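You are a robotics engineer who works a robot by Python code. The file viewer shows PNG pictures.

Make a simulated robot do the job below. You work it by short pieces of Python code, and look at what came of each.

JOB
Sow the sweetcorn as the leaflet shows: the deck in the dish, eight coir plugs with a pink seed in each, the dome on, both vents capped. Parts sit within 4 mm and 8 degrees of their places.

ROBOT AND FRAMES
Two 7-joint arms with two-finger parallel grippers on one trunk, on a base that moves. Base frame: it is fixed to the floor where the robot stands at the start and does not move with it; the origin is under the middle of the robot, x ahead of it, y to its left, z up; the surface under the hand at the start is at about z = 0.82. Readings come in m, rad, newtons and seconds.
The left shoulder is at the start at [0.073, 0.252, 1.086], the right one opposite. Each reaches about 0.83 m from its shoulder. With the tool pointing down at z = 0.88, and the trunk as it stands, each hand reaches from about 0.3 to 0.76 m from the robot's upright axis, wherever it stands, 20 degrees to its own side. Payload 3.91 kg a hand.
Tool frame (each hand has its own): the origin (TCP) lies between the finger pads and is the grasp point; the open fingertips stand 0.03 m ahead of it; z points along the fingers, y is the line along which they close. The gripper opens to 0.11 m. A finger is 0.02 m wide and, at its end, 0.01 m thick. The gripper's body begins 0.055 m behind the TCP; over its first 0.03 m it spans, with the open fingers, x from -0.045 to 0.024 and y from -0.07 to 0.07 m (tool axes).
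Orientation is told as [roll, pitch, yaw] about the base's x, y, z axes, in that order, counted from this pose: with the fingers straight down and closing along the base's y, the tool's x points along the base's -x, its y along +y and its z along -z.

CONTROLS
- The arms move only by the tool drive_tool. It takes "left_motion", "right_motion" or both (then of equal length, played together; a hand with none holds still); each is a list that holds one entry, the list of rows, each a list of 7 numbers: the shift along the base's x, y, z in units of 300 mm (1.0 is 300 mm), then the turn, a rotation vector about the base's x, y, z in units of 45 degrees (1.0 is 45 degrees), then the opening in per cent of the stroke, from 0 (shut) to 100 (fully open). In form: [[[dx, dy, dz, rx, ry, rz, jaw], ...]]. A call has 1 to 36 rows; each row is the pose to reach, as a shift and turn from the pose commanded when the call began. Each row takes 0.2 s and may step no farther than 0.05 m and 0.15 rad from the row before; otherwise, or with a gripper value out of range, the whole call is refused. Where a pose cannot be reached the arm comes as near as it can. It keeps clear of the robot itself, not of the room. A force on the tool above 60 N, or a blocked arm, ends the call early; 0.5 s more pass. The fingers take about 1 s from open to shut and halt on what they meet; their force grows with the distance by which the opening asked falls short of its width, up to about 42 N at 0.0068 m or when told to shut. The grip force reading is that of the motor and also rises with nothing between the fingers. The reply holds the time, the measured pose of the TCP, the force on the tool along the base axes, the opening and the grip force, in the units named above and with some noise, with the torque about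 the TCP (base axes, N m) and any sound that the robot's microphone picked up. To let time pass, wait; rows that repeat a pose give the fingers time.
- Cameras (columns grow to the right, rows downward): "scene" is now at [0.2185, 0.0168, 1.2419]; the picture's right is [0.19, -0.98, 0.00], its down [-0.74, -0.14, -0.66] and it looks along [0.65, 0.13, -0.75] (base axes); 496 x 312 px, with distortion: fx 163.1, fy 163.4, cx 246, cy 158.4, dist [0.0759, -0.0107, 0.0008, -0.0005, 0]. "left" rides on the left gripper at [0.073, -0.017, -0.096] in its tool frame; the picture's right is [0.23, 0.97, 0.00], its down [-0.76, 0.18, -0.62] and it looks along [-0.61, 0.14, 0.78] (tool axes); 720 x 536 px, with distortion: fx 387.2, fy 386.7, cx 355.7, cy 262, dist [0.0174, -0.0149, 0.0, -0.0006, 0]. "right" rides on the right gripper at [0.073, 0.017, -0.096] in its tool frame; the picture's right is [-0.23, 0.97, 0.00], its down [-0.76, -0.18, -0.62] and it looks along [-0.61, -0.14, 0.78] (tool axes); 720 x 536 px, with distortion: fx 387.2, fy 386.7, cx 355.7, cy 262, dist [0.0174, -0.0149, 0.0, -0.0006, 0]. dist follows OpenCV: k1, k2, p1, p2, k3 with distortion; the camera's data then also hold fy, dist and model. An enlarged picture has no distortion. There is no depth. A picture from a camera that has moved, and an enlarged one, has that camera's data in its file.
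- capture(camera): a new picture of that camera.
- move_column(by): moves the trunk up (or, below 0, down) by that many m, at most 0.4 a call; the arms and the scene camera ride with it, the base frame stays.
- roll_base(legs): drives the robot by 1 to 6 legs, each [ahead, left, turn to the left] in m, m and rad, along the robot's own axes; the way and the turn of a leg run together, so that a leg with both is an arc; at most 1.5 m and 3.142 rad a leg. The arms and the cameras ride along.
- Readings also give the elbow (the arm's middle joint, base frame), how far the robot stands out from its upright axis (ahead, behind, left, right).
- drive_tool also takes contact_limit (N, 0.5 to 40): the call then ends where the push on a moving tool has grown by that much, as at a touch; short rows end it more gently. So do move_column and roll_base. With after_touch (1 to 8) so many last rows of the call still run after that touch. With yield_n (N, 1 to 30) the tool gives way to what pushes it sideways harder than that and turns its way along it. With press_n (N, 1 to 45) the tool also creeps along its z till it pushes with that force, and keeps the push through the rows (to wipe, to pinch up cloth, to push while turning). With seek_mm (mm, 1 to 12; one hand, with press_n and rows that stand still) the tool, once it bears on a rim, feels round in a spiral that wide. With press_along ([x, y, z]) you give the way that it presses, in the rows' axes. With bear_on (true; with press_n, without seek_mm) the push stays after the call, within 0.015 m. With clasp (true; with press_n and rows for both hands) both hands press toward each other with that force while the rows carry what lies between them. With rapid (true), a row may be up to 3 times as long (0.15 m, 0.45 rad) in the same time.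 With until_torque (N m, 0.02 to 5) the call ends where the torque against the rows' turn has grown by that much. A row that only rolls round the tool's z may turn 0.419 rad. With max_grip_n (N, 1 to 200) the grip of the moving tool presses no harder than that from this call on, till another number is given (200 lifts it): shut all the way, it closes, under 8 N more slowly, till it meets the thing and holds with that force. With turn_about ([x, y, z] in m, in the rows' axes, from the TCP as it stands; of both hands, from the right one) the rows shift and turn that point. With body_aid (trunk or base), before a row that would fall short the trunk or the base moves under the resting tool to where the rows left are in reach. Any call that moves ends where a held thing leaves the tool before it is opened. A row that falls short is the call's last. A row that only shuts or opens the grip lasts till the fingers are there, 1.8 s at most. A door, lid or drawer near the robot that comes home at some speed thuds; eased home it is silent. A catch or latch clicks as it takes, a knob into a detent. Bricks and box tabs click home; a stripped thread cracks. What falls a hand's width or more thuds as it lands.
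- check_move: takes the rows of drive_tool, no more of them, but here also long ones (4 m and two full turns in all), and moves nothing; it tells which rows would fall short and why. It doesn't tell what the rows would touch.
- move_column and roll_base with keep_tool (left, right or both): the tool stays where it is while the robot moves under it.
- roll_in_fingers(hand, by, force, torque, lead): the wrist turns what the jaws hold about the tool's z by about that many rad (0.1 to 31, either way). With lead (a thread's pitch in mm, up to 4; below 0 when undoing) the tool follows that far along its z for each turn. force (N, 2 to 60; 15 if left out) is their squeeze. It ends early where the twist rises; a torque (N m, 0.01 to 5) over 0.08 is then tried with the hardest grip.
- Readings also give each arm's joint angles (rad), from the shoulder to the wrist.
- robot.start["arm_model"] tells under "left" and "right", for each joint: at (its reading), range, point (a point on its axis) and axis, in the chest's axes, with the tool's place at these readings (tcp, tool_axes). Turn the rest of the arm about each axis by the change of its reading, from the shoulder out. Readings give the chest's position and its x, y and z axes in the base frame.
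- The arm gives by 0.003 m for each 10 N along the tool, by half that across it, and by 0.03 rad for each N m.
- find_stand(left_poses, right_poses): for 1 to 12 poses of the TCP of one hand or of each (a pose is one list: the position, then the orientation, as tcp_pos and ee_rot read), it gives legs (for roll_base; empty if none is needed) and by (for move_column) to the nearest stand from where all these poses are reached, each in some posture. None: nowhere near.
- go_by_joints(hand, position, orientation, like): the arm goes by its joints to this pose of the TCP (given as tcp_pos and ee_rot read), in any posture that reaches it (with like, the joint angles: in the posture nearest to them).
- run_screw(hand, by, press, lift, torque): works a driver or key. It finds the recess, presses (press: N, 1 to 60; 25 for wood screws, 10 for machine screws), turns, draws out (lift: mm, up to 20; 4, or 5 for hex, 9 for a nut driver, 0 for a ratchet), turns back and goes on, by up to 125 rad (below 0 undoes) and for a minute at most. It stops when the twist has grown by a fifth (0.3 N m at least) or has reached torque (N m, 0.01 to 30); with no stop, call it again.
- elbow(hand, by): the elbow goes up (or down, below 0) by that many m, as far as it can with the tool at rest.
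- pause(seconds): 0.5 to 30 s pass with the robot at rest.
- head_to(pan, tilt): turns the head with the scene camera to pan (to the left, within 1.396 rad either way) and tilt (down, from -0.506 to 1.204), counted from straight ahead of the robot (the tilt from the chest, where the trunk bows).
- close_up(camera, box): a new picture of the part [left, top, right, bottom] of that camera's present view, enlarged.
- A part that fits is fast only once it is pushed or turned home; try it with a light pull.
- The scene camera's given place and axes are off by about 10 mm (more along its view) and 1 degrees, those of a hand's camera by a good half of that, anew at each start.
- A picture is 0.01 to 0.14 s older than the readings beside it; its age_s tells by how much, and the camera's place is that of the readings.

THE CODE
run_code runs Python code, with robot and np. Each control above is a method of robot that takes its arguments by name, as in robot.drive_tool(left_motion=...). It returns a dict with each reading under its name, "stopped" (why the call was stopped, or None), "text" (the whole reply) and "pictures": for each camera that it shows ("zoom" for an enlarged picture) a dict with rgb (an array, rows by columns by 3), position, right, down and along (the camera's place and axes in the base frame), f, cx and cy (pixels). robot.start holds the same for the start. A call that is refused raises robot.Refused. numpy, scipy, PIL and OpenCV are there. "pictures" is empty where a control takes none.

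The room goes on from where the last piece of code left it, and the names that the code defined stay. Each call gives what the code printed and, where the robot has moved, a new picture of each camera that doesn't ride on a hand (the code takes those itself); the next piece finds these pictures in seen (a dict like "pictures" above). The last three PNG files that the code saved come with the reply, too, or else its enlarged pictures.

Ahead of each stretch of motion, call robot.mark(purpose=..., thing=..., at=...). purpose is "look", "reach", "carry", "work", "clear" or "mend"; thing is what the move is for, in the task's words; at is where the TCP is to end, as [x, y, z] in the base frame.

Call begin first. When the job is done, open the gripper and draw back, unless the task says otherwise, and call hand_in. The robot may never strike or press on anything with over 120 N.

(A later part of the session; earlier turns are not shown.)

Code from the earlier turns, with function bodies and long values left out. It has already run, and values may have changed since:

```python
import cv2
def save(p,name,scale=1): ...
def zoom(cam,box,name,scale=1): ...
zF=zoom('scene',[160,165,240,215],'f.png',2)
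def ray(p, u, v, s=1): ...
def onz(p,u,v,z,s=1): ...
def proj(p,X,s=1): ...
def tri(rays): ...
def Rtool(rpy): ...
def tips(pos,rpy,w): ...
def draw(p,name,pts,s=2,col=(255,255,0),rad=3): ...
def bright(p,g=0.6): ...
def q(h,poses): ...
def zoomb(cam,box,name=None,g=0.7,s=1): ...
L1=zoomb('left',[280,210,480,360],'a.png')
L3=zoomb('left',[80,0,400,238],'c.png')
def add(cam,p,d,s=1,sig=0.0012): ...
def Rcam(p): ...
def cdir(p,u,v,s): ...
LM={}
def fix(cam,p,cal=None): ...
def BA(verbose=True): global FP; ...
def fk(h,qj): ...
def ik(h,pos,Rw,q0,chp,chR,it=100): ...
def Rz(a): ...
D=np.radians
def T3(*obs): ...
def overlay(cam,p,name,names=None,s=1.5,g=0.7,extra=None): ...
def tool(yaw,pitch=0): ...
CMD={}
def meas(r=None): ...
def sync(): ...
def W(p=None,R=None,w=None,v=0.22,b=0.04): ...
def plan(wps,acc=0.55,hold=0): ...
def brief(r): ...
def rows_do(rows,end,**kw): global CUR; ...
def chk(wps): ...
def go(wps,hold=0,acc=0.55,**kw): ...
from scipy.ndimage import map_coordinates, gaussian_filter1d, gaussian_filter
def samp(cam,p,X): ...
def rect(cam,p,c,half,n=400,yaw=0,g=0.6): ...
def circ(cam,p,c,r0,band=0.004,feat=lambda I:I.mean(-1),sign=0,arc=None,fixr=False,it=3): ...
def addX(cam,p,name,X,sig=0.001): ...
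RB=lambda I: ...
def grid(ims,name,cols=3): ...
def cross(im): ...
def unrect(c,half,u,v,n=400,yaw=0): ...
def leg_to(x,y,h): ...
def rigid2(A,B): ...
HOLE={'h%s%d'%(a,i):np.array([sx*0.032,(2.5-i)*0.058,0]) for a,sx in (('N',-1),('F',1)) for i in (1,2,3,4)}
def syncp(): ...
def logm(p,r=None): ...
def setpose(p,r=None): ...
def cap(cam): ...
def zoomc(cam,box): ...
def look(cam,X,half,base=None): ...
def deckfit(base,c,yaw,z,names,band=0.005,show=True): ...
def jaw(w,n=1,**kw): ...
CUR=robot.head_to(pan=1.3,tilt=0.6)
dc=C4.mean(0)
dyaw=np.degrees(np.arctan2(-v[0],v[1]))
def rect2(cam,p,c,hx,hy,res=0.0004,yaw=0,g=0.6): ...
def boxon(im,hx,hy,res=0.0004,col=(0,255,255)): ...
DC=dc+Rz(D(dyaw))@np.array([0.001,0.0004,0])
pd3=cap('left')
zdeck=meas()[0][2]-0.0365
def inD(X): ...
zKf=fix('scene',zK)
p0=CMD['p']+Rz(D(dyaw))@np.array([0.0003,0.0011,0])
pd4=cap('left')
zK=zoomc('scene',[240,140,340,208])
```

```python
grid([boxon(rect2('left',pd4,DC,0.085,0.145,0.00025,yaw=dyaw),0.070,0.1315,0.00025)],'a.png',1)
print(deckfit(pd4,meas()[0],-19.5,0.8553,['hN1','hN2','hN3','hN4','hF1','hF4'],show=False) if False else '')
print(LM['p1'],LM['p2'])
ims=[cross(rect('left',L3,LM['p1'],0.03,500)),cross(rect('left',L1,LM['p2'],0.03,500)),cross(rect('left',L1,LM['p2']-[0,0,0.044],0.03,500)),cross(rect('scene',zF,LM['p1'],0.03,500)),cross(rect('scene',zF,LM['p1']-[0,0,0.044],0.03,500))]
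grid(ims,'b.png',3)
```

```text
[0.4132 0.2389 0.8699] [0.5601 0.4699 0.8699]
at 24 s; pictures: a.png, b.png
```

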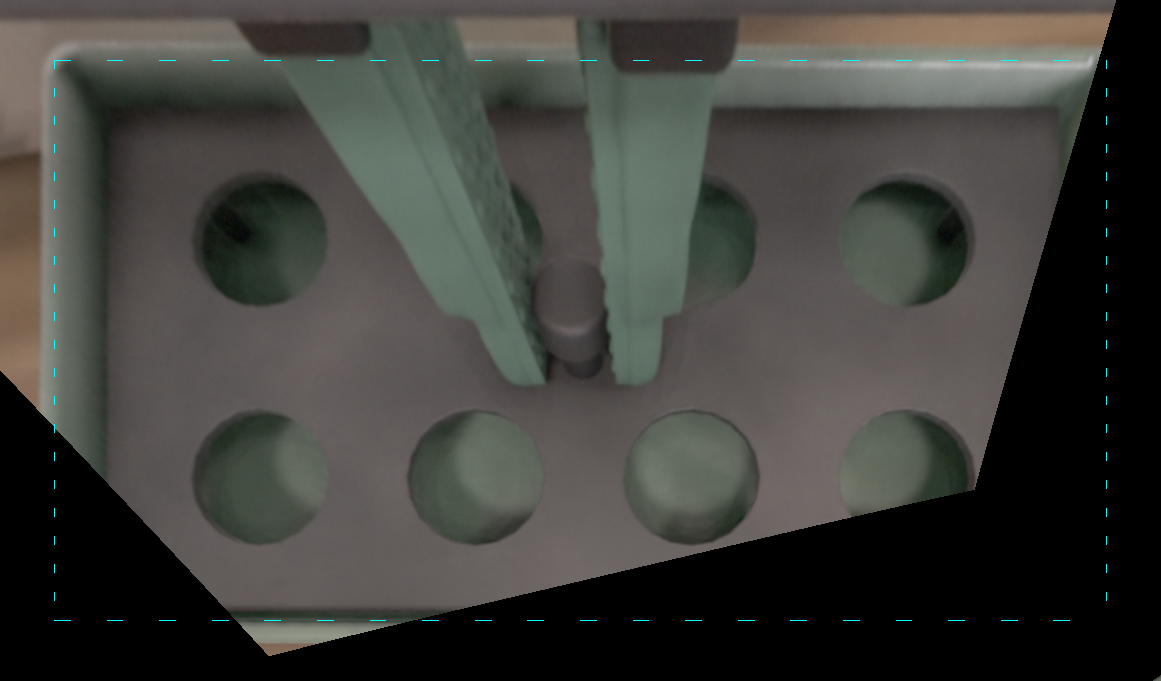

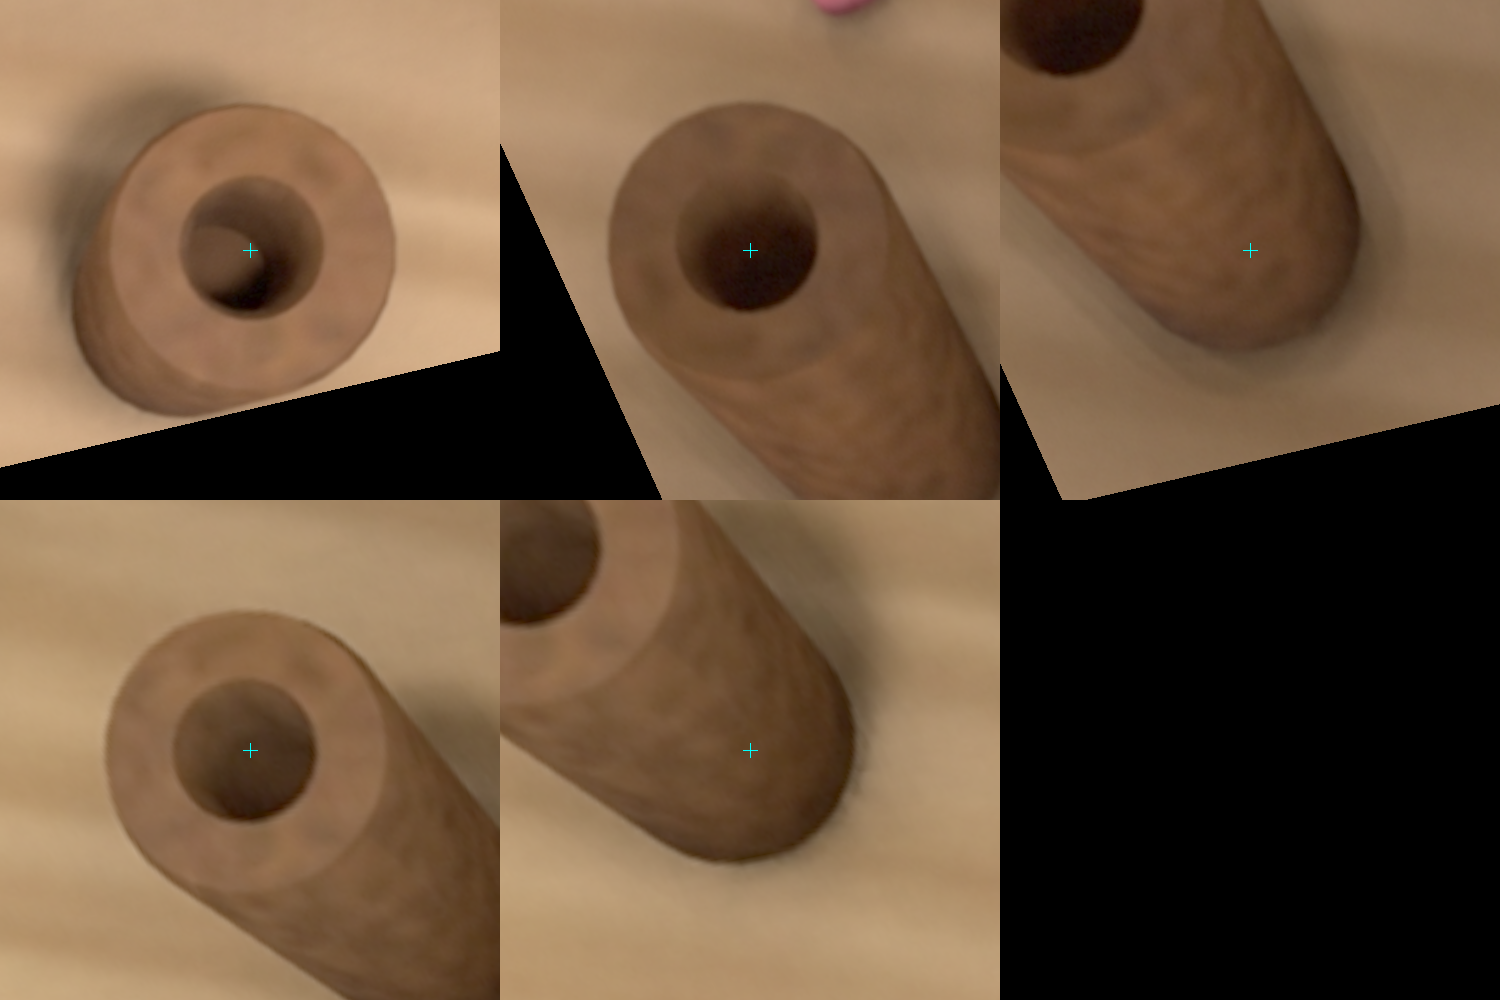

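```python
DK=np.array([0.6242,-0.2273,0.8553]); DY=-19.6
def hole(n): return DK+Rz(D(DY))@HOLE[n]
CMD['R']=tool(-19.6)
robot.mark(purpose='clear',thing='deck',at=[DK[0],DK[1],0.96])
r=jaw(0.04)
robot.mark(purpose='reach',thing='coir plug',at=[LM['p1'][0],LM['p1'][1],0.888])
p0=CMD['p']; P1=LM['p1']
wps=[W([p0[0],p0[1],0.985],w=0.052,b=0.06),W([0.585,0.06,0.985],tool(0),b=0.15),W([P1[0]+0.02,P1[1],0.96],tool(20),b=0.04),W([P1[0],P1[1],0.925])]
print(chk(wps)); r=go(wps)
def plugfit(base,c,z=None,name=None,band=0.005):
    c=np.array(c,float)
    if z is not None: c[2]=z
    zz=look('left',c,0.028,base)
    c1,r1,q1=circ('left',zz,c,0.0086,band=band,sign=1,it=4)
    c2,r2,q2=circ('left',zz,c1,0.017,band=0.002,it=3)
    print(' plug',c1,'r',round(r1,5),round(q1,2),'outer',c2-c1,round(r2,5),round(q2,2),'rel tcp',c1-base['tcp'])
    return c1,r1,q1,zz
pp=cap('left'); c,r1,q1,zz=plugfit(pp,P1); overlay('left',pp,'a.png',['p1','sC','sB3','sA3'])
```

```text
t 24.8 tcp [0.6244, -0.2273, 0.8908] rpy [ -0.1   0.  -19.5] F [0.1, -0.5, -0.4] M [-0.03, 0.02, 0.02] w 0.0395 g 0.1 
  q [0.112, 1.696, 0.319, 1.861, 1.651, -1.433, 1.183] elbow [0.5824, 0.0763, 1.1211] chest [0.0161, -0.0779, 1.0971] stopped None
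  ! left joints allow a turn about the tool's z of: [4.189, -2.443]
(17, 'every row is in reach')
t 29.0 tcp [0.4136, 0.2383, 0.9241] rpy [-0.2  0.3 19.7] F [-0.2, 0.8, -0.5] M [-0.03, 0.02, 0.03] w 0.0515 g 0.1 
  q [-0.897, -0.141, 1.777, 2.4, 1.625, -1.798, 0.646] elbow [0.1182, 0.2985, 1.0419] chest [0.018, -0.0782, 1.0921] stopped None
  ! left joints allow a turn about the tool's z of: [3.665, -2.269]
 plug [0.414  0.2384 0.8699] r 0.00869 0.92 outer [-0.001  -0.0006  0.    ] 0.01784 0.84 rel tcp [ 0.0004  0.0001 -0.0542]
at 29 s; pictures: scene, a.png
```

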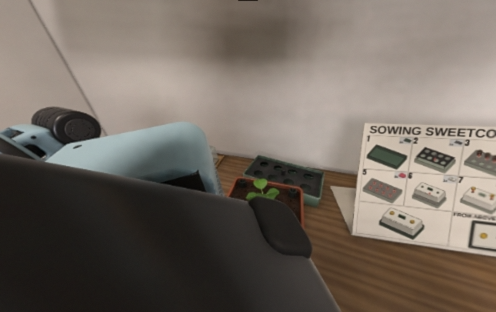

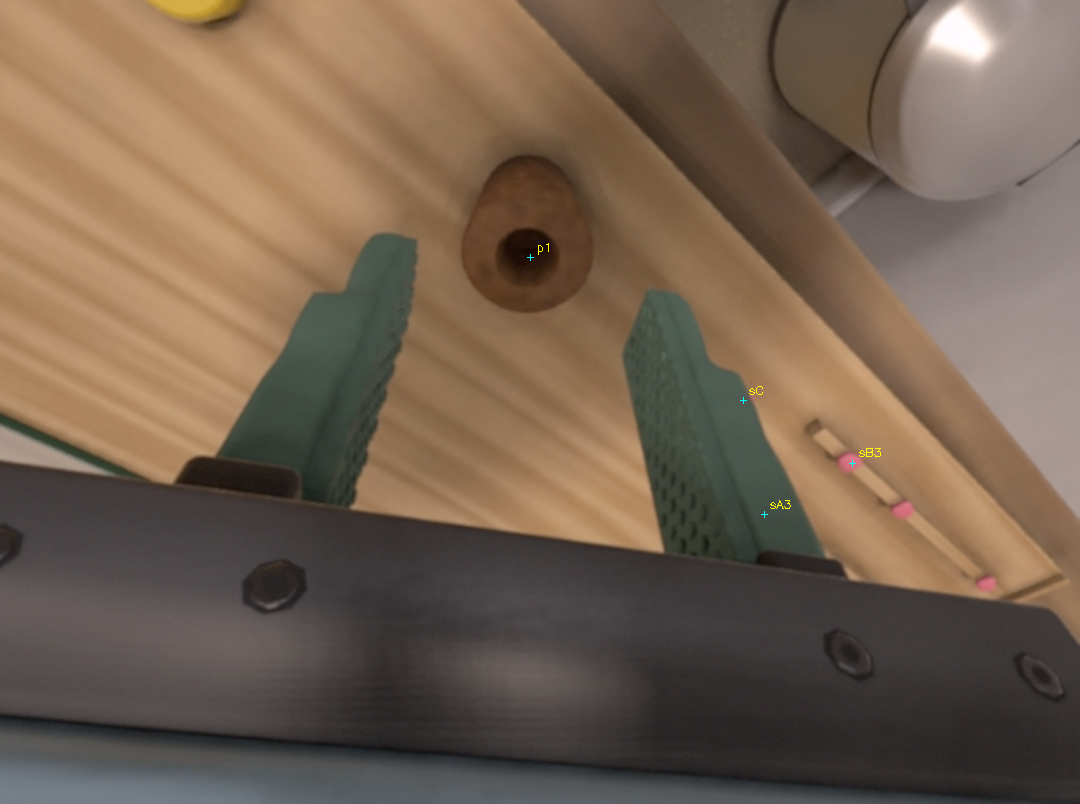

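```python
ZG=0.8885; PTOP=0.8699
def relmove(base,target):
    # commanded position that brings the TCP, as read with this picture, to target
    return CMD['p']+(np.array(target)-base['tcp'])
def grab_plug(base,c,force=12):
    t=relmove(base,[c[0],c[1],ZG])
    robot.mark(purpose='reach',thing='coir plug',at=[c[0],c[1],ZG])
    go([W([t[0],t[1],t[2]+0.018],v=0.1,b=0.01),W(t,v=0.08)])
    b=cap('left'); c1,r1,q1,zz=plugfit(b,[b['tcp'][0],b['tcp'][1],PTOP],band=0.004)
    off=b['Rt'].T@(c1-b['tcp'])
    if q1<0.6 or abs(off[0])>0.003 or abs(off[1])>0.003:
        save(bright(b),'a.png',1.5); raise RuntimeError('plug not centred')
    jaw(0.0,max_grip_n=force)
    assert 0.028<CUR['left_width']<0.037
    b2=cap('left'); c2,r2,q2,zz=plugfit(b2,c1,band=0.003)
    return b2,b2['Rt'].T@(c2-b2['tcp']),r2
b2,OFF,RR=grab_plug(pp,c); print(OFF); save(bright(b2),'a.png',1.5)
```

```text
t 30.0 tcp [0.4144, 0.2389, 0.8883] rpy [-0.1  0.3 19.7] F [0.8, 0.1, 0.7] M [0.0, -0.02, 0.01] w 0.0515 g 0.1 
  q [-0.843, -0.155, 1.674, 2.403, 1.503, -1.759, 0.627] elbow [0.1153, 0.2926, 1.0213] chest [0.0179, -0.0783, 1.0921] stopped None
  ! left joints allow a turn about the tool's z of: [3.491, -2.269]
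 plug [0.4138 0.2391 0.8699] r 0.00871 0.98 outer [-0.0007 -0.0004  0.    ] 0.01753 0.7 rel tcp [-0.0006  0.0002 -0.0184]
t 31.6 tcp [0.4144, 0.2389, 0.8885] rpy [-0.1  0.3 19.7] F [-0.5, 0.2, -0.9] M [0.03, 0.01, -0.02] w 0.0349 g 11.0 
  q [-0.843, -0.157, 1.674, 2.403, 1.503, -1.759, 0.627] elbow [0.1165, 0.2936, 1.0233] chest [0.0179, -0.0782, 1.0921] stopped None
  ! left joints allow a turn about the tool's z of: [3.491, -2.269]
 plug [0.414  0.2387 0.8699] r 0.00872 0.94 outer [-0.0001 -0.0001  0.    ] 0.01706 0.72 rel tcp [-0.0004 -0.0002 -0.0186]
[0.0003 0.     0.0186]
at 32 s; pictures: scene, a.png
```

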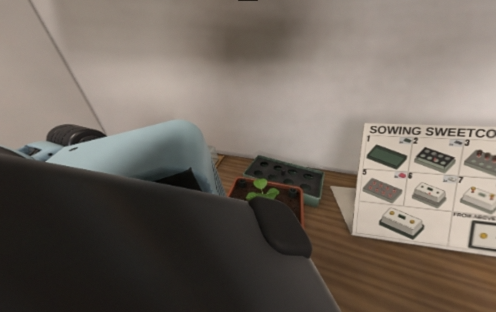

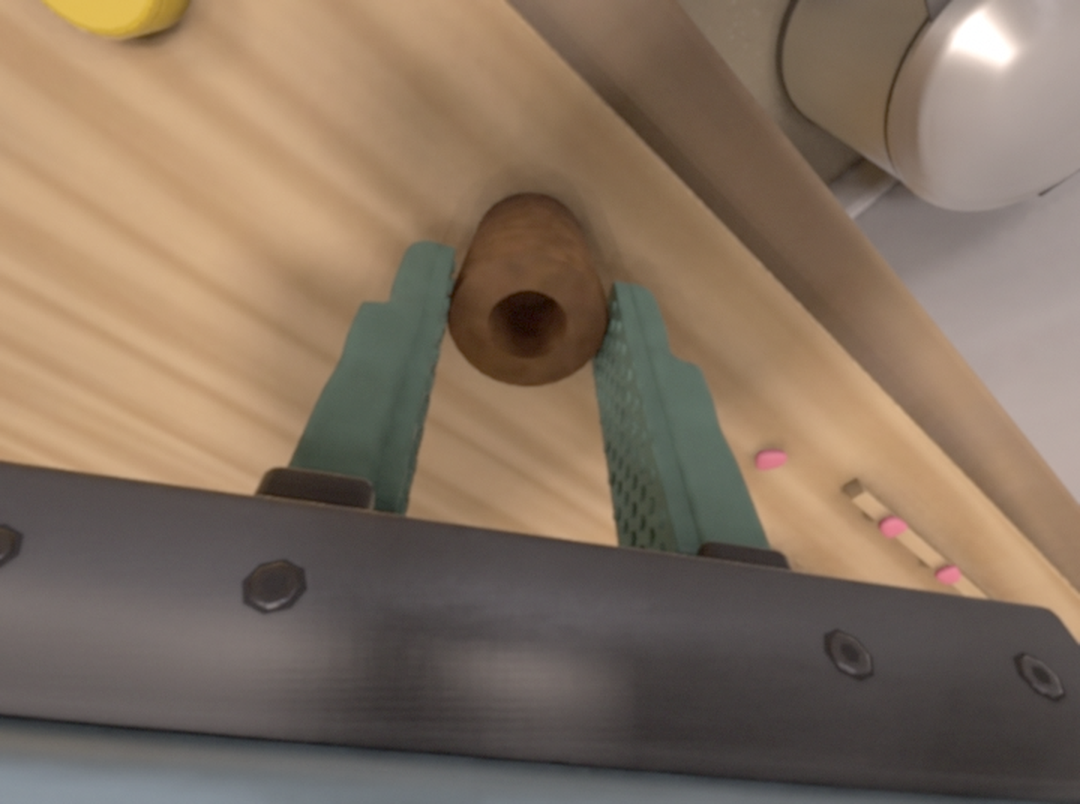

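```python
ZH=0.930
def to_hole(n,via,z=ZH,R=None,zc=0.99):
    h=hole(n); p0=CMD['p']; R=tool(DY) if R is None else R
    wps=[W([p0[0],p0[1],zc],b=0.05)]+via+[W([h[0],h[1],zc-0.015],R,b=0.04),W([h[0],h[1],z],v=0.12)]
    return go(wps)
robot.mark(purpose='carry',thing='coir plug',at=list(hole('hF4')[:2])+[ZG])
to_hole('hF4',[W([0.57,0.12,0.995],tool(0),b=0.12),W([0.62,-0.1,0.99],b=0.1)])
ph=cap('left'); overlay('left',ph,'a.png',[],extra={n:hole(n) for n in HOLE})
c2,r2,q2,zz=plugfit(ph,ph['tcp']+ph['Rt']@OFF,band=0.003); print(ph['Rt'].T@(c2-ph['tcp']))
GR=lambda I:I[...,1]-I[...,0]
for n in ['hN4','hN3','hF3','hN2','hF2']:
    zz=look('left',hole(n),0.028,ph); cc,rad,ql=circ('left',zz,hole(n),0.018,band=0.004,feat=GR,sign=-1,it=4); print(n,cc-hole(n),round(rad,4),round(ql,2))
zK=zoomc('scene',[240,140,340,208]); save(bright(zK),'b.png',2)
```

```text
t 36.0 tcp [0.6259, -0.3197, 0.9294] rpy [  0.2   0.1 -19.8] F [0.8, 0.7, 0.3] M [-0.01, -0.01, -0.01] w 0.0349 g 11.4 
  q [-0.84, 1.902, 1.415, 1.6, 1.637, -1.6, 1.208] elbow [0.5901, -0.0124, 1.1118] chest [0.0167, -0.0789, 1.0968] stopped None
  ! left joints allow a turn about the tool's z of: [4.189, -1.745]
 plug [ 0.6256 -0.3194  0.9108] r 0.00875 1.0 outer [-0.0001 -0.0001  0.    ] 0.01704 0.77 rel tcp [-0.0003  0.0003 -0.0186]
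[0.0003 0.0001 0.0186]
hN4 [0.0004 0.0006 0.    ] 0.0182 0.36
hN3 [0.0005 0.0009 0.    ] 0.0184 0.52
hF3 [0.0002 0.0001 0.    ] 0.0176 0.8
hN2 [0.0011 0.0012 0.    ] 0.0183 0.68
hF2 [ 0.0005 -0.0002  0.    ] 0.0173 0.72
at 36 s; pictures: scene, a.png, b.png
```

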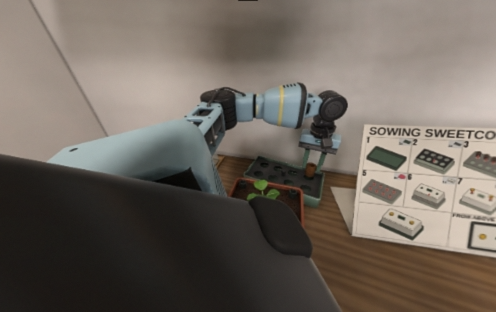

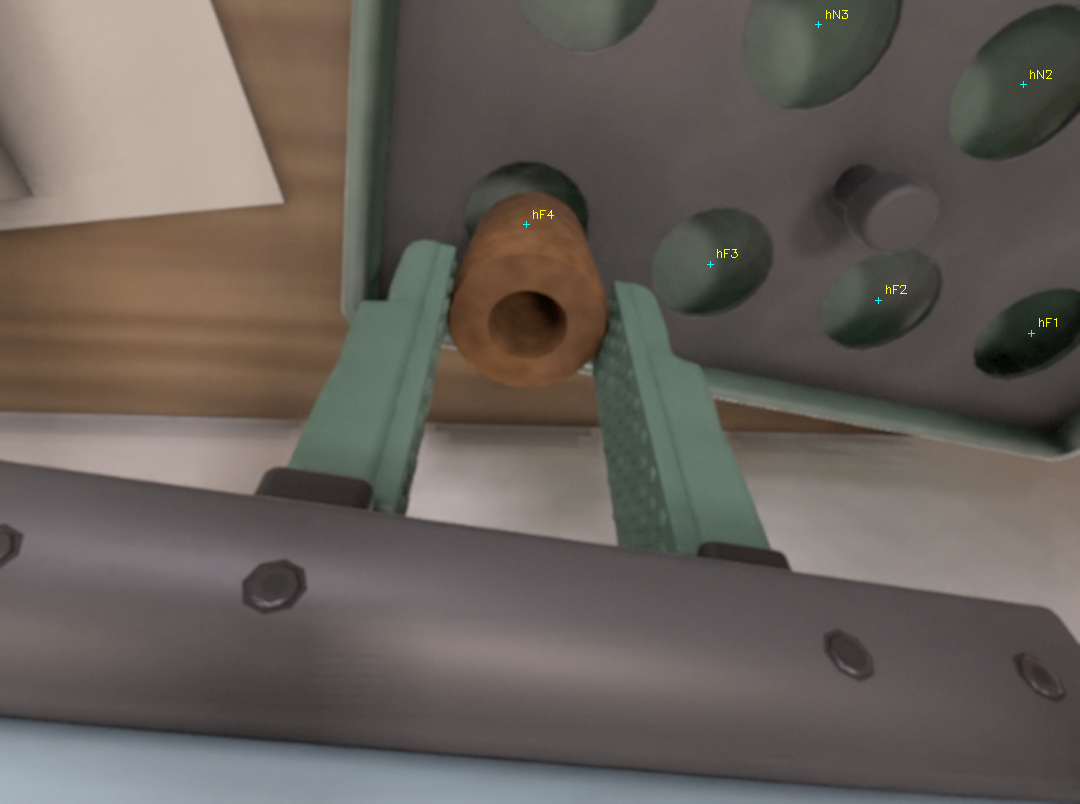

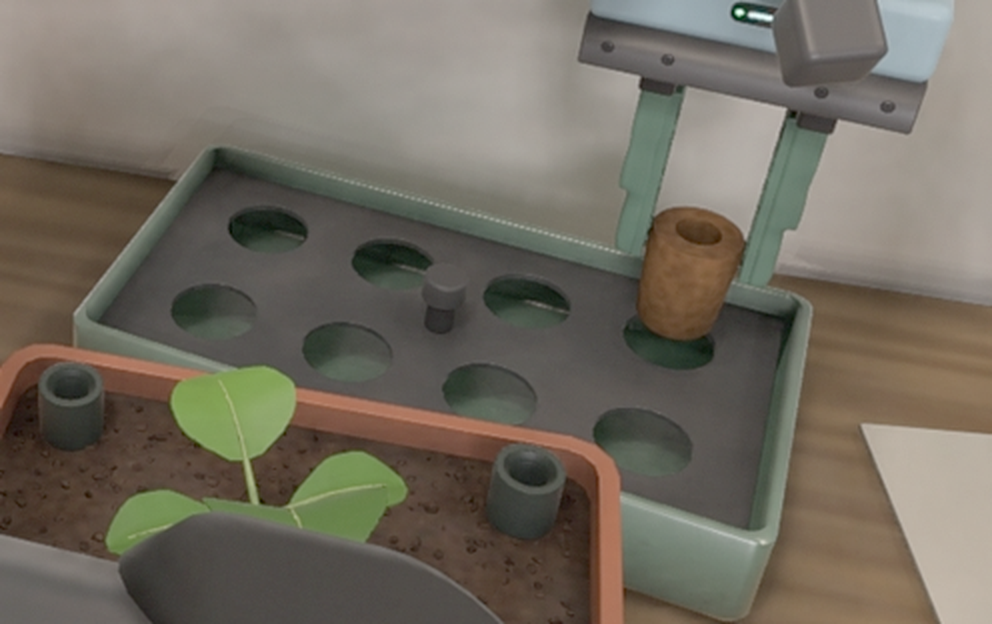

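```python
def set_plug(ph,n,off,corr=(0,0)):
    h=hole(n)+[corr[0],corr[1],0]; o=ph['Rt']@off
    t=relmove(ph,[h[0]-o[0],h[1]-o[1],PTOP-o[2]+0.0003])
    go([W([t[0],t[1],t[2]+0.034],v=0.06,b=0.004),W(t,v=0.055)])
    b=cap('left'); c2,r2,q2,zz=plugfit(b,b['tcp']+b['Rt']@off,band=0.003)
    print(' in hand',b['Rt'].T@(c2-b['tcp'])-off,'vs hole',c2-h)
    if CUR['stopped'] or np.linalg.norm(b['Rt'].T@(c2-b['tcp'])-off)>0.0015: save(bright(b),'a.png',1.5); raise RuntimeError('plug moved in the fingers')
    robot.mark(purpose='clear',thing='coir plug',at=[h[0],h[1],0.98])
    jaw(0.044)
    b=cap('left'); c2,r2,q2,zz=plugfit(b,[h[0],h[1],PTOP],band=0.003); print(' released vs hole',c2-h,r2)
    return b,c2
PL={}
b,PL['hF4']=set_plug(ph,'hF4',OFF,(0.0003,0.0003)); save(bright(b),'a.png',1.5)
zK=zoomc('scene',[240,140,340,208]); save(bright(zK),'b.png',2)
```

```text
t 37.3 tcp [0.6246, -0.3212, 0.8879] rpy [  0.3   0.1 -19.8] F [0.2, -0.8, -0.6] M [0.03, 0.01, -0.02] w 0.0349 g 10.6 
  q [-0.838, 1.908, 1.295, 1.606, 1.634, -1.482, 1.211] elbow [0.5901, -0.0158, 1.1043] chest [0.0168, -0.0792, 1.0964] stopped None
  ! left joints allow a turn about the tool's z of: [4.189, -1.745]
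 plug [ 0.6243 -0.3209  0.8693] r 0.00876 1.0 outer [-0.      0.0001  0.    ] 0.01707 0.79 rel tcp [-0.0003  0.0003 -0.0186]
 in hand [-0.  0.  0.] vs hole [-0.0012 -0.0012  0.014 ]
t 37.9 tcp [0.6248, -0.3212, 0.888] rpy [  0.2   0.1 -19.8] F [-0.1, -0.3, 0.8] M [-0.03, 0.0, 0.01] w 0.0438 g 0.0 
  q [-0.838, 1.908, 1.295, 1.606, 1.634, -1.482, 1.21] elbow [0.5901, -0.0158, 1.1043] chest [0.0168, -0.0791, 1.0964] stopped None
  ! left joints allow a turn about the tool's z of: [4.189, -1.745]
 plug [ 0.6241 -0.3204  0.8699] r 0.00866 1.0 outer [-0.  0.  0.] 0.01688 0.89 rel tcp [-0.0007  0.0008 -0.0181]
 released vs hole [-0.0014 -0.0007  0.0146] 0.008662600517838317
at 38 s; pictures: scene, a.png, b.png
```

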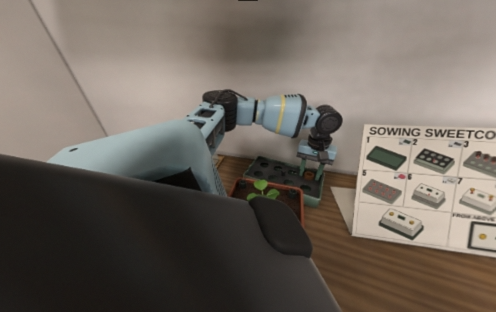

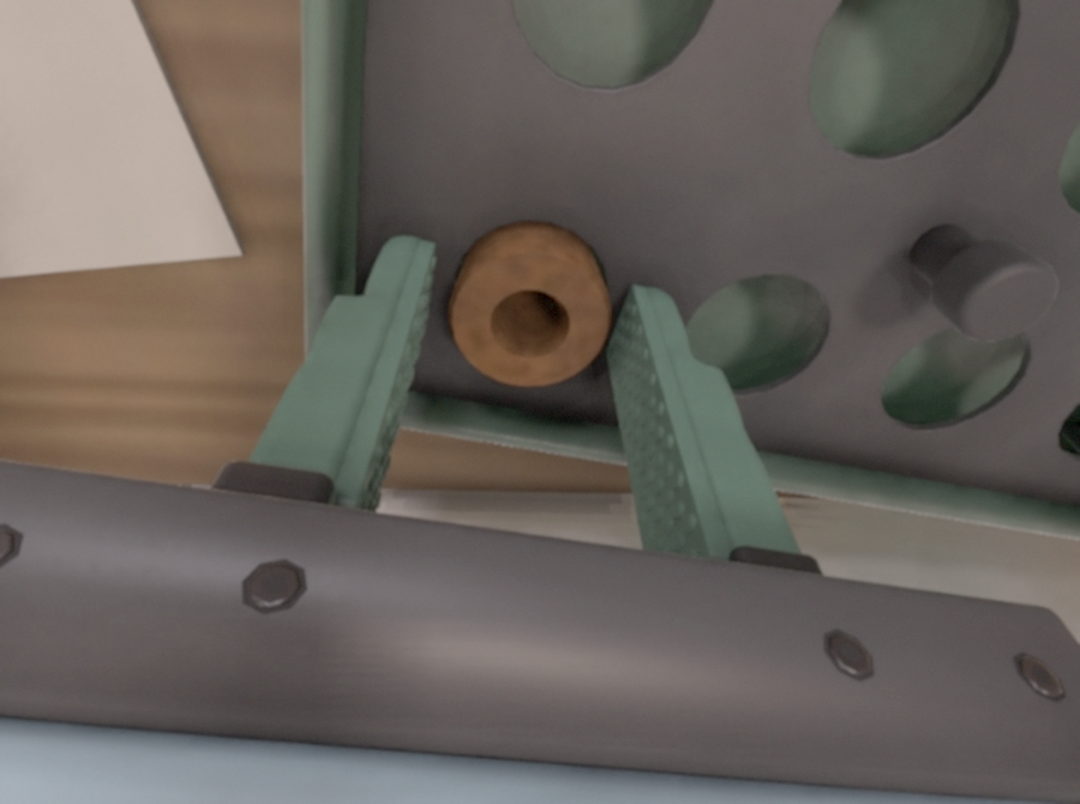

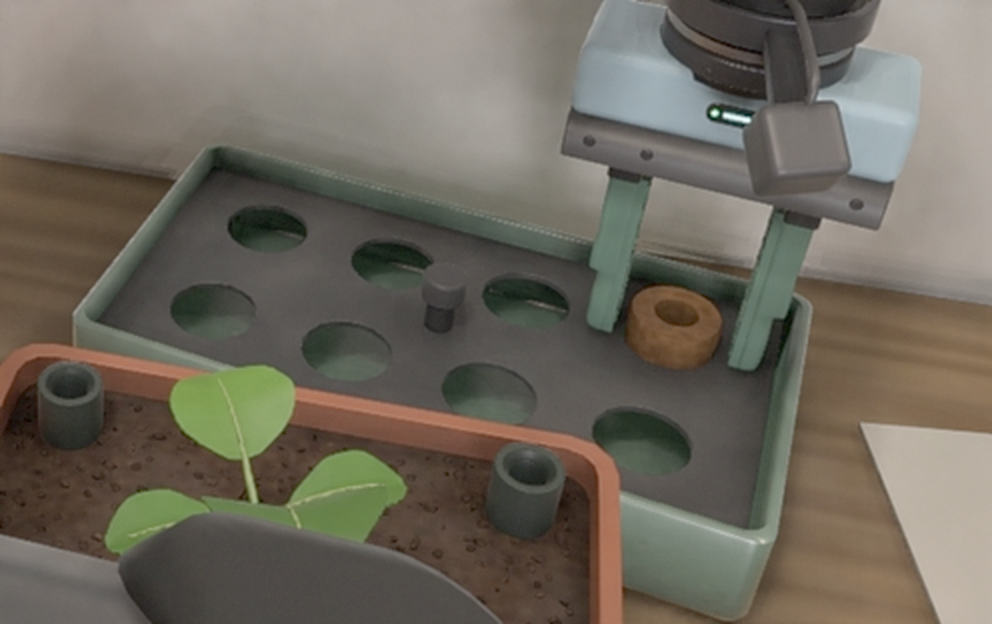

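```python
def to_plug(n,yaw,pitch=0,via=None):
    P=LM[n]; p0=CMD['p']; robot.mark(purpose='reach',thing='coir plug',at=[P[0],P[1],ZG])
    via=via or []
    go([W([p0[0],p0[1],0.985],b=0.06)]+via+[W([P[0],P[1],0.985],tool(yaw,pitch),w=0.050,b=0.06),W([P[0],P[1],0.925])])
    pp=cap('left'); c,r1,q1,zz=plugfit(pp,[P[0],P[1],PTOP])
    if q1<0.7 or abs(r1-0.0087)>0.0006: save(bright(pp),'a.png',1.5); raise RuntimeError('plug not found')
    return pp,c
def holecorr(ph,n,free):
    ds=[]
    for m in free:
        if m==n: continue
        u,v=proj(fix('left',ph),hole(m))[0]
        if not(20<u<700 and 10<v<300): continue
        zz=look('left',hole(m),0.028,ph); cc,rad,ql=circ('left',zz,hole(m),0.018,band=0.004,feat=GR,sign=-1,it=4)
        if ql>0.55 and abs(rad-0.0178)<0.0008: ds.append((cc-hole(m))[:2])
    for m in PL:
        X=np.array([*PL[m][:2],PTOP]); u,v=proj(fix('left',ph),X)[0]
        if not(20<u<700 and 10<v<300): continue
        zz=look('left',X,0.028,ph); cc,rad,ql=circ('left',zz,X,0.0087,band=0.004,sign=1,it=4)
        if ql>0.7 and abs(rad-0.0087)<0.0005: print('  plug',m,(cc-hole(m))[:2]); 
    print(' hole offsets',np.array(ds)); return np.mean(ds,0) if ds else None
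def plug_cycle(pn,hn,yaw,pitch=0,via=None,via2=None):
    pp,c=to_plug(pn,yaw,pitch,via)
    b2,off,rr=grab_plug(pp,c)
    robot.mark(purpose='carry',thing='coir plug',at=list(hole(hn)[:2])+[ZG])
    to_hole(hn,via2 or [],R=tool(DY,pitch),zc=1.015)
    ph=cap('left'); overlay('left',ph,'a.png',[],s=1.2,extra={n:hole(n) for n in HOLE})
    c2,r2,q2,zz=plugfit(ph,ph['tcp']+ph['Rt']@off,band=0.003); off2=ph['Rt'].T@(c2-ph['tcp'])
    assert np.linalg.norm(off2-off)<0.001 and q2>0.7
    d=holecorr(ph,hn,[m for m in HOLE if m not in PL])
    assert d is not None and np.linalg.norm(d)<0.003
    b,PL[hn]=set_plug(ph,hn,off,d); save(bright(b),'b.png',1.2)
plug_cycle('p2','hF3',15)
```

```text
t 42.9 tcp [0.5612, 0.4703, 0.9247] rpy [-0.2  0.1 14.7] F [0.0, -0.1, 0.2] M [0.02, 0.01, -0.04] w 0.0507 g 0.2 
  q [-0.937, 0.387, 1.766, 1.206, 1.403, -1.758, -0.122] elbow [0.2915, 0.332, 1.063] chest [0.0163, -0.0768, 1.0976] stopped None
  ! left joints allow a turn about the tool's z of: [2.793, -3.142]
 plug [0.5612 0.4709 0.8699] r 0.00687 0.8 outer [0.0007 0.0003 0.    ] 0.0178 0.83 rel tcp [-0.      0.0006 -0.0548]
Traceback (most recent call last):
  File "code42", line 34, in <module>
    plug_cycle('p2','hF3',15)
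    ~~~~~~~~~~^^^^^^^^^^^^^^^
  File "code42", line 24, in plug_cycle
    pp,c=to_plug(pn,yaw,pitch,via)
         ~~~~~~~^^^^^^^^^^^^^^^^^^
  File "code42", line 7, in to_plug
    if q1<0.7 or abs(r1-0.0087)>0.0006: save(bright(pp),'a.png',1.5); raise RuntimeError('plug not found')
                                                                      ^^^^^^^^^^^^^^^^^^^^^^^^^^^^^^^^^^^^
RuntimeError: plug not found
at 43 s; pictures: scene, a.png
```

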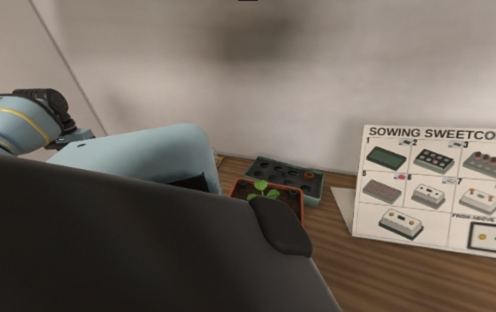

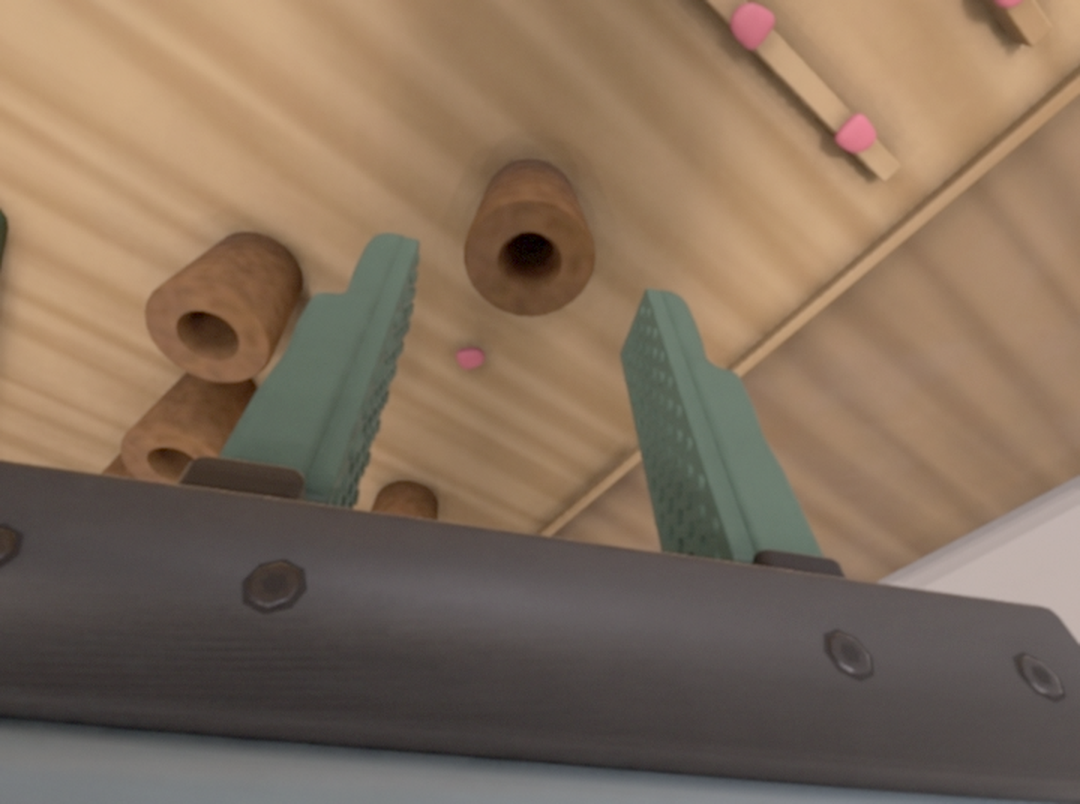

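```python
pp=cap('left'); X=np.array([0.5612,0.4709,PTOP]); zz=look('left',X,0.028,pp)
im=cross(rect('left',zz,X,0.025,600))
for rr in (0.0087,0.0171): cv2.circle(im,(300,300),int(rr/0.025*300),(0,255,255),1)
im2=cross(rect('left',zz,X,0.025,600))
grid([im,im2],'a.png',2)
```

```text
at 43 s; pictures: a.png
```

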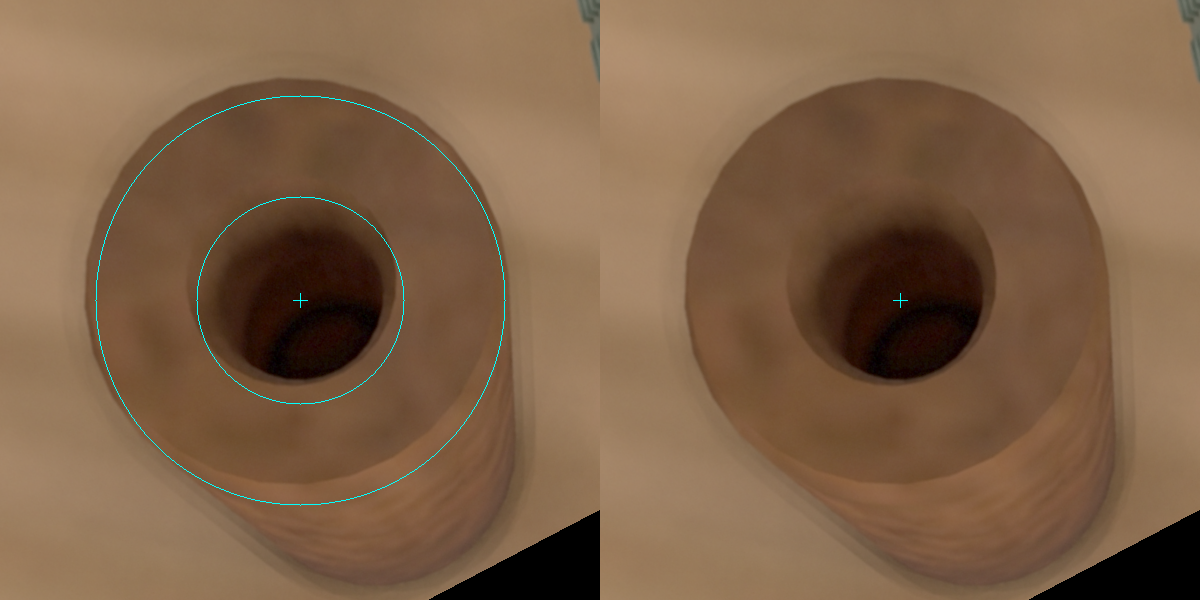

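```python
def ringfit(cam,p,c,radii,search=0.005,res=0.0001,capq=0.9):
    half=max(radii)+search+0.001; a=np.arange(-half,half+res/2,res); A,B=np.meshgrid(a,a,indexing='ij')
    I=samp(cam,p,np.array(c)+np.stack([A,B,0*A],-1)); bad=np.isnan(I).any(-1); I=np.log(np.nan_to_num(I,nan=60)+15)
    gx=np.stack([gaussian_filter(I[...,k],1.6,order=(1,0)) for k in range(3)],-1); gy=np.stack([gaussian_filter(I[...,k],1.6,order=(0,1)) for k in range(3)],-1)
    bad=cv2.dilate(bad.astype('uint8'),np.ones((11,11)))>0; gx[bad]=0; gy[bad]=0
    n=int(search/res); m=(len(a)-1)/2; S=np.zeros((2*n+1,2*n+1)); th=np.linspace(0,2*np.pi,120,endpoint=False)
    for rr in radii:
        for t in th:
            i=int(round(m+rr*np.cos(t)/res)); j=int(round(m+rr*np.sin(t)/res)); sl=(slice(i-n,i+n+1),slice(j-n,j+n+1))
            g=np.linalg.norm(gx[sl]*np.cos(t)+gy[sl]*np.sin(t),axis=-1); gt=np.linalg.norm(-gx[sl]*np.sin(t)+gy[sl]*np.cos(t),axis=-1)
            S+=np.tanh(np.maximum(g-1.5*gt,0)/0.02)
    S=gaussian_filter(S/(120*len(radii)),1); i,j=np.unravel_index(S.argmax(),S.shape)
    return np.array(c)+[a[int(round(m))+i-n],a[int(round(m))+j-n],0],float(S.max()),float(np.median(S))
def plugfit(base,c,z=None,name=None,band=0.005):
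    c=np.array(c,float); zz=look('left',c,0.028,base)
    c1,s1,s0=ringfit('left',zz,c,[0.0087,0.01705],search=band)
    ok=0.9 if (s1>0.4 and s1>2*s0) else 0.0
    print(' plug',c1,'score',round(s1,2),round(s0,2),'in tool',base['Rt'].T@(c1-base['tcp']))
    return c1,0.0087,ok,zz
c,_,ok,_=plugfit(pp,X)
def plug_rest(pp,c,hn,pitch=0,via2=None):
    b2,off,rr=grab_plug(pp,c)
    robot.mark(purpose='carry',thing='coir plug',at=list(hole(hn)[:2])+[ZG])
    to_hole(hn,via2 or [],R=tool(DY,pitch),zc=1.015)
    ph=cap('left'); overlay('left',ph,'a.png',[],s=1.2,extra={n:hole(n) for n in HOLE})
    c2,r2,q2,zz=plugfit(ph,ph['tcp']+ph['Rt']@off,band=0.003); off2=ph['Rt'].T@(c2-ph['tcp'])
    assert np.linalg.norm(off2-off)<0.001 and q2>0.7
    d=holecorr(ph,hn,[m for m in HOLE if m not in PL])
    assert d is not None and np.linalg.norm(d)<0.003
    b,PL[hn]=set_plug(ph,hn,off,d); save(bright(b),'b.png',1.2)
def plug_cycle(pn,hn,yaw,pitch=0,via=None,via2=None):
    pp,c=to_plug(pn,yaw,pitch,via); plug_rest(pp,c,hn,pitch,via2)
assert ok and np.linalg.norm(c[:2]-[0.5629,0.4716])<0.0007
plug_rest(pp,c,'hF3')
```

```text
plug [0.5628 0.4715 0.8699] score 0.78 0.18 in tool [-0.002   0.001   0.0548]
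t 43.8 tcp [0.5628, 0.4713, 0.8876] rpy [-0.1  0.1 14.7] F [-0.5, -0.2, 0.5] M [0.0, -0.03, 0.01] w 0.0507 g 0.0 
  q [-0.881, 0.387, 1.709, 1.196, 1.367, -1.702, -0.131] elbow [0.2923, 0.3295, 1.047] chest [0.0163, -0.0768, 1.0976] stopped None
  ! left joints allow a turn about the tool's z of: [2.793, -3.142]
 plug [0.5613 0.4709 0.8699] score 0.65 0.14 in tool [0.0015 0.     0.0177]
t 45.4 tcp [0.5627, 0.4712, 0.8875] rpy [-0.1  0.1 14.7] F [0.2, -0.1, -0.5] M [0.0, 0.01, 0.01] w 0.0341 g 11.2 
  q [-0.881, 0.387, 1.709, 1.197, 1.367, -1.702, -0.131] elbow [0.2923, 0.3295, 1.047] chest [0.0163, -0.0768, 1.0976] stopped None
  ! left joints allow a turn about the tool's z of: [2.793, -3.142]
 plug [0.5615 0.4707 0.8699] score 0.66 0.23 in tool [ 0.0013 -0.0002  0.0176]
t 50.7 tcp [0.6447, -0.2649, 0.9298] rpy [ -0.1  -0.1 -19.7] F [-0.1, 0.1, -0.2] M [-0.01, 0.02, 0.03] w 0.0341 g 11.1 
  q [-0.777, 1.745, 1.374, 1.693, 1.62, -1.621, 1.143] elbow [0.59, 0.0369, 1.103] chest [0.0186, -0.0778, 1.0959] stopped None
  ! left joints allow a turn about the tool's z of: [4.014, -1.745]
 plug [ 0.6434 -0.2646  0.9122] score 0.77 0.23 in tool [ 0.0013 -0.0001  0.0176]
  plug hF4 [-0.0004  0.0005]
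 hole offsets [[-0.     -0.0003]
 [ 0.0003 -0.0001]
 [ 0.0001  0.0003]
 [ 0.0001  0.0005]]
t 51.9 tcp [0.6459, -0.2651, 0.8893] rpy [  0.   -0.1 -19.7] F [-0.9, 0.8, 1.4] M [0.05, 0.0, 0.01] w 0.0341 g 11.5 
  q [-0.829, 1.745, 1.312, 1.691, 1.597, -1.51, 1.14] elbow [0.5907, 0.0392, 1.093] chest [0.0187, -0.0778, 1.0959] stopped None
  ! left joints allow a turn about the tool's z of: [4.014, -1.745]
 plug [ 0.6447 -0.2648  0.8717] score 0.85 0.27 in tool [ 0.0012 -0.0001  0.0176]
 in hand [-0.      0.0001  0.    ] vs hole [-0.      0.0005  0.0164]
t 52.5 tcp [0.6465, -0.2657, 0.8867] rpy [  0.   -0.1 -19.7] F [0.0, 0.5, 0.3] M [-0.04, 0.0, 0.03] w 0.0441 g 0.0 
  q [-0.831, 1.745, 1.311, 1.693, 1.597, -1.506, 1.141] elbow [0.5921, 0.0366, 1.0958] chest [0.0187, -0.0778, 1.0958] stopped None
  ! left joints allow a turn about the tool's z of: [4.014, -1.745]
 plug [ 0.6456 -0.2656  0.8699] score 0.88 0.27 in tool [ 0.0009 -0.0002  0.0168]
 released vs hole [ 0.0008 -0.0004  0.0146] 0.0087
at 53 s; pictures: scene, a.png, b.png
```

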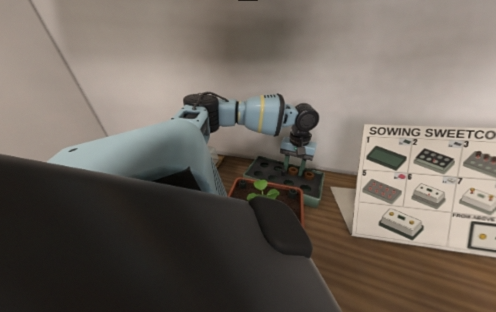

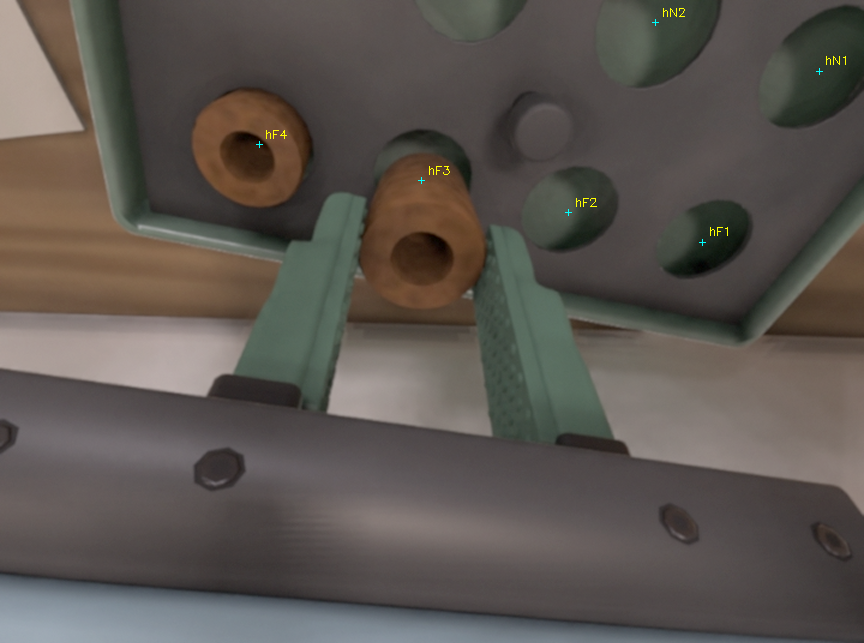

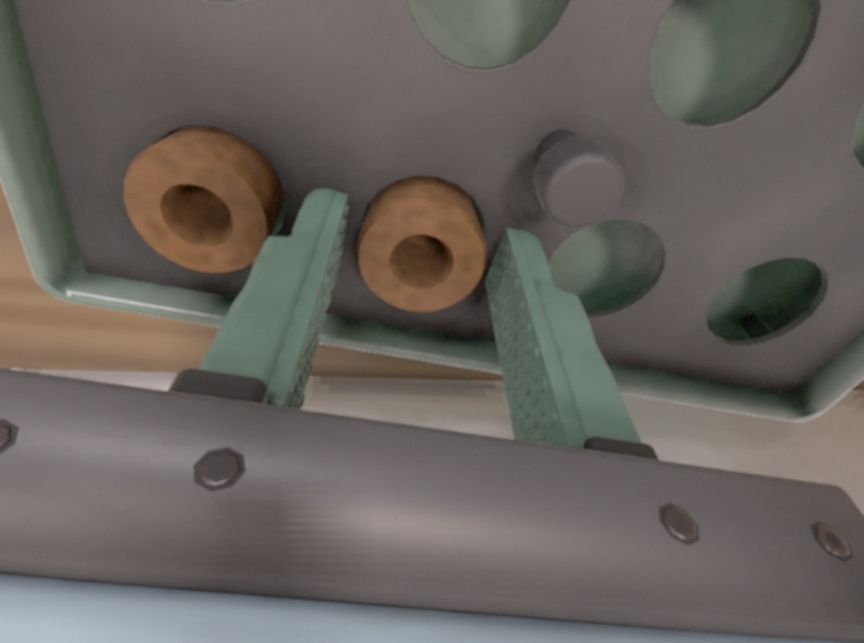

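```python
plug_cycle('p3','hF2',0)
```

```text
t 56.8 tcp [0.6266, 0.3984, 0.9258] rpy [-0.1 -0.1 -0.3] F [1.3, -0.3, -0.4] M [-0.05, 0.02, 0.02] w 0.0492 g 0.1 
  q [-0.923, 0.511, 1.74, 1.309, 1.417, -1.761, -0.157] elbow [0.3321, 0.3246, 1.0629] chest [0.0167, -0.0781, 1.0971] stopped None
  ! left joints allow a turn about the tool's z of: [2.793, -3.142]
 plug [0.628  0.3981 0.8699] score 0.78 0.16 in tool [-0.0014 -0.0002  0.0559]
t 57.8 tcp [0.6274, 0.3978, 0.8868] rpy [-0.2  0.1 -0.2] F [-0.6, 0.5, -0.1] M [-0.03, 0.01, -0.02] w 0.0492 g 0.0 
  q [-0.862, 0.504, 1.665, 1.311, 1.377, -1.702, -0.159] elbow [0.3278, 0.322, 1.0421] chest [0.0166, -0.0781, 1.0971] stopped None
  ! left joints allow a turn about the tool's z of: [2.793, -3.316]
 plug [0.6262 0.3985 0.8699] score 0.82 0.16 in tool [0.0011 0.0008 0.0169]
t 59.2 tcp [0.6273, 0.3978, 0.8869] rpy [-0.2  0.1 -0.2] F [-0.7, -0.6, 0.5] M [-0.01, 0.01, 0.01] w 0.0345 g 10.3 
  q [-0.862, 0.503, 1.665, 1.312, 1.377, -1.702, -0.159] elbow [0.3311, 0.3196, 1.0414] chest [0.0166, -0.0781, 1.0971] stopped None
  ! left joints allow a turn about the tool's z of: [2.793, -3.316]
 plug [0.6262 0.3977 0.8699] score 0.83 0.24 in tool [ 0.0011 -0.0001  0.017 ]
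t 63.8 tcp [0.6648, -0.212, 0.9304] rpy [ -0.1   0.1 -19.5] F [0.6, 0.1, 0.5] M [0.01, 0.01, -0.01] w 0.0345 g 10.5 
  q [-0.969, 1.6, 1.611, 1.738, 1.59, -1.67, 1.051] elbow [0.578, 0.0838, 1.0876] chest [0.0175, -0.0788, 1.0946] stopped None
  ! left joints allow a turn about the tool's z of: [4.014, -1.92]
 plug [ 0.6639 -0.2118  0.9134] score 0.85 0.26 in tool [ 0.0009 -0.0001  0.017 ]
  plug hF4 [ 0.0002 -0.0004]
  plug hF3 [ 0.0011 -0.0005]
 hole offsets [[ 0.001   0.    ]
 [ 0.0004 -0.    ]]
t 65.2 tcp [0.6643, -0.2106, 0.887] rpy [ -0.1  -0.1 -19.5] F [-0.5, 0.4, 2.8] M [0.06, 0.01, -0.01] w 0.0345 g 10.4 
  q [-1.012, 1.59, 1.529, 1.745, 1.567, -1.546, 1.045] elbow [0.5824, 0.0863, 1.0854] chest [0.0172, -0.0787, 1.0946] stopped None
  ! left joints allow a turn about the tool's z of: [4.014, -1.92]
 plug [ 0.6634 -0.2104  0.87  ] score 0.91 0.26 in tool [ 0.0009 -0.0001  0.017 ]
 in hand [-0.0002  0.      0.    ] vs hole [-0.0014  0.0004  0.0147]
t 65.8 tcp [0.6641, -0.211, 0.887] rpy [ -0.1  -0.1 -19.5] F [0.4, -1.1, 2.9] M [0.06, 0.01, 0.03] w 0.0437 g 0.0 
  q [-1.012, 1.59, 1.529, 1.745, 1.567, -1.548, 1.047] elbow [0.5824, 0.0863, 1.0854] chest [0.0172, -0.0788, 1.0946] stopped None
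  ! left joints allow a turn about the tool's z of: [4.014, -1.92]
 plug [ 0.6634 -0.2105  0.8699] score 0.94 0.22 in tool [0.0009 0.0003 0.0171]
 released vs hole [-0.0015  0.0002  0.0146] 0.0087
at 66 s; pictures: scene, a.png, b.png
```

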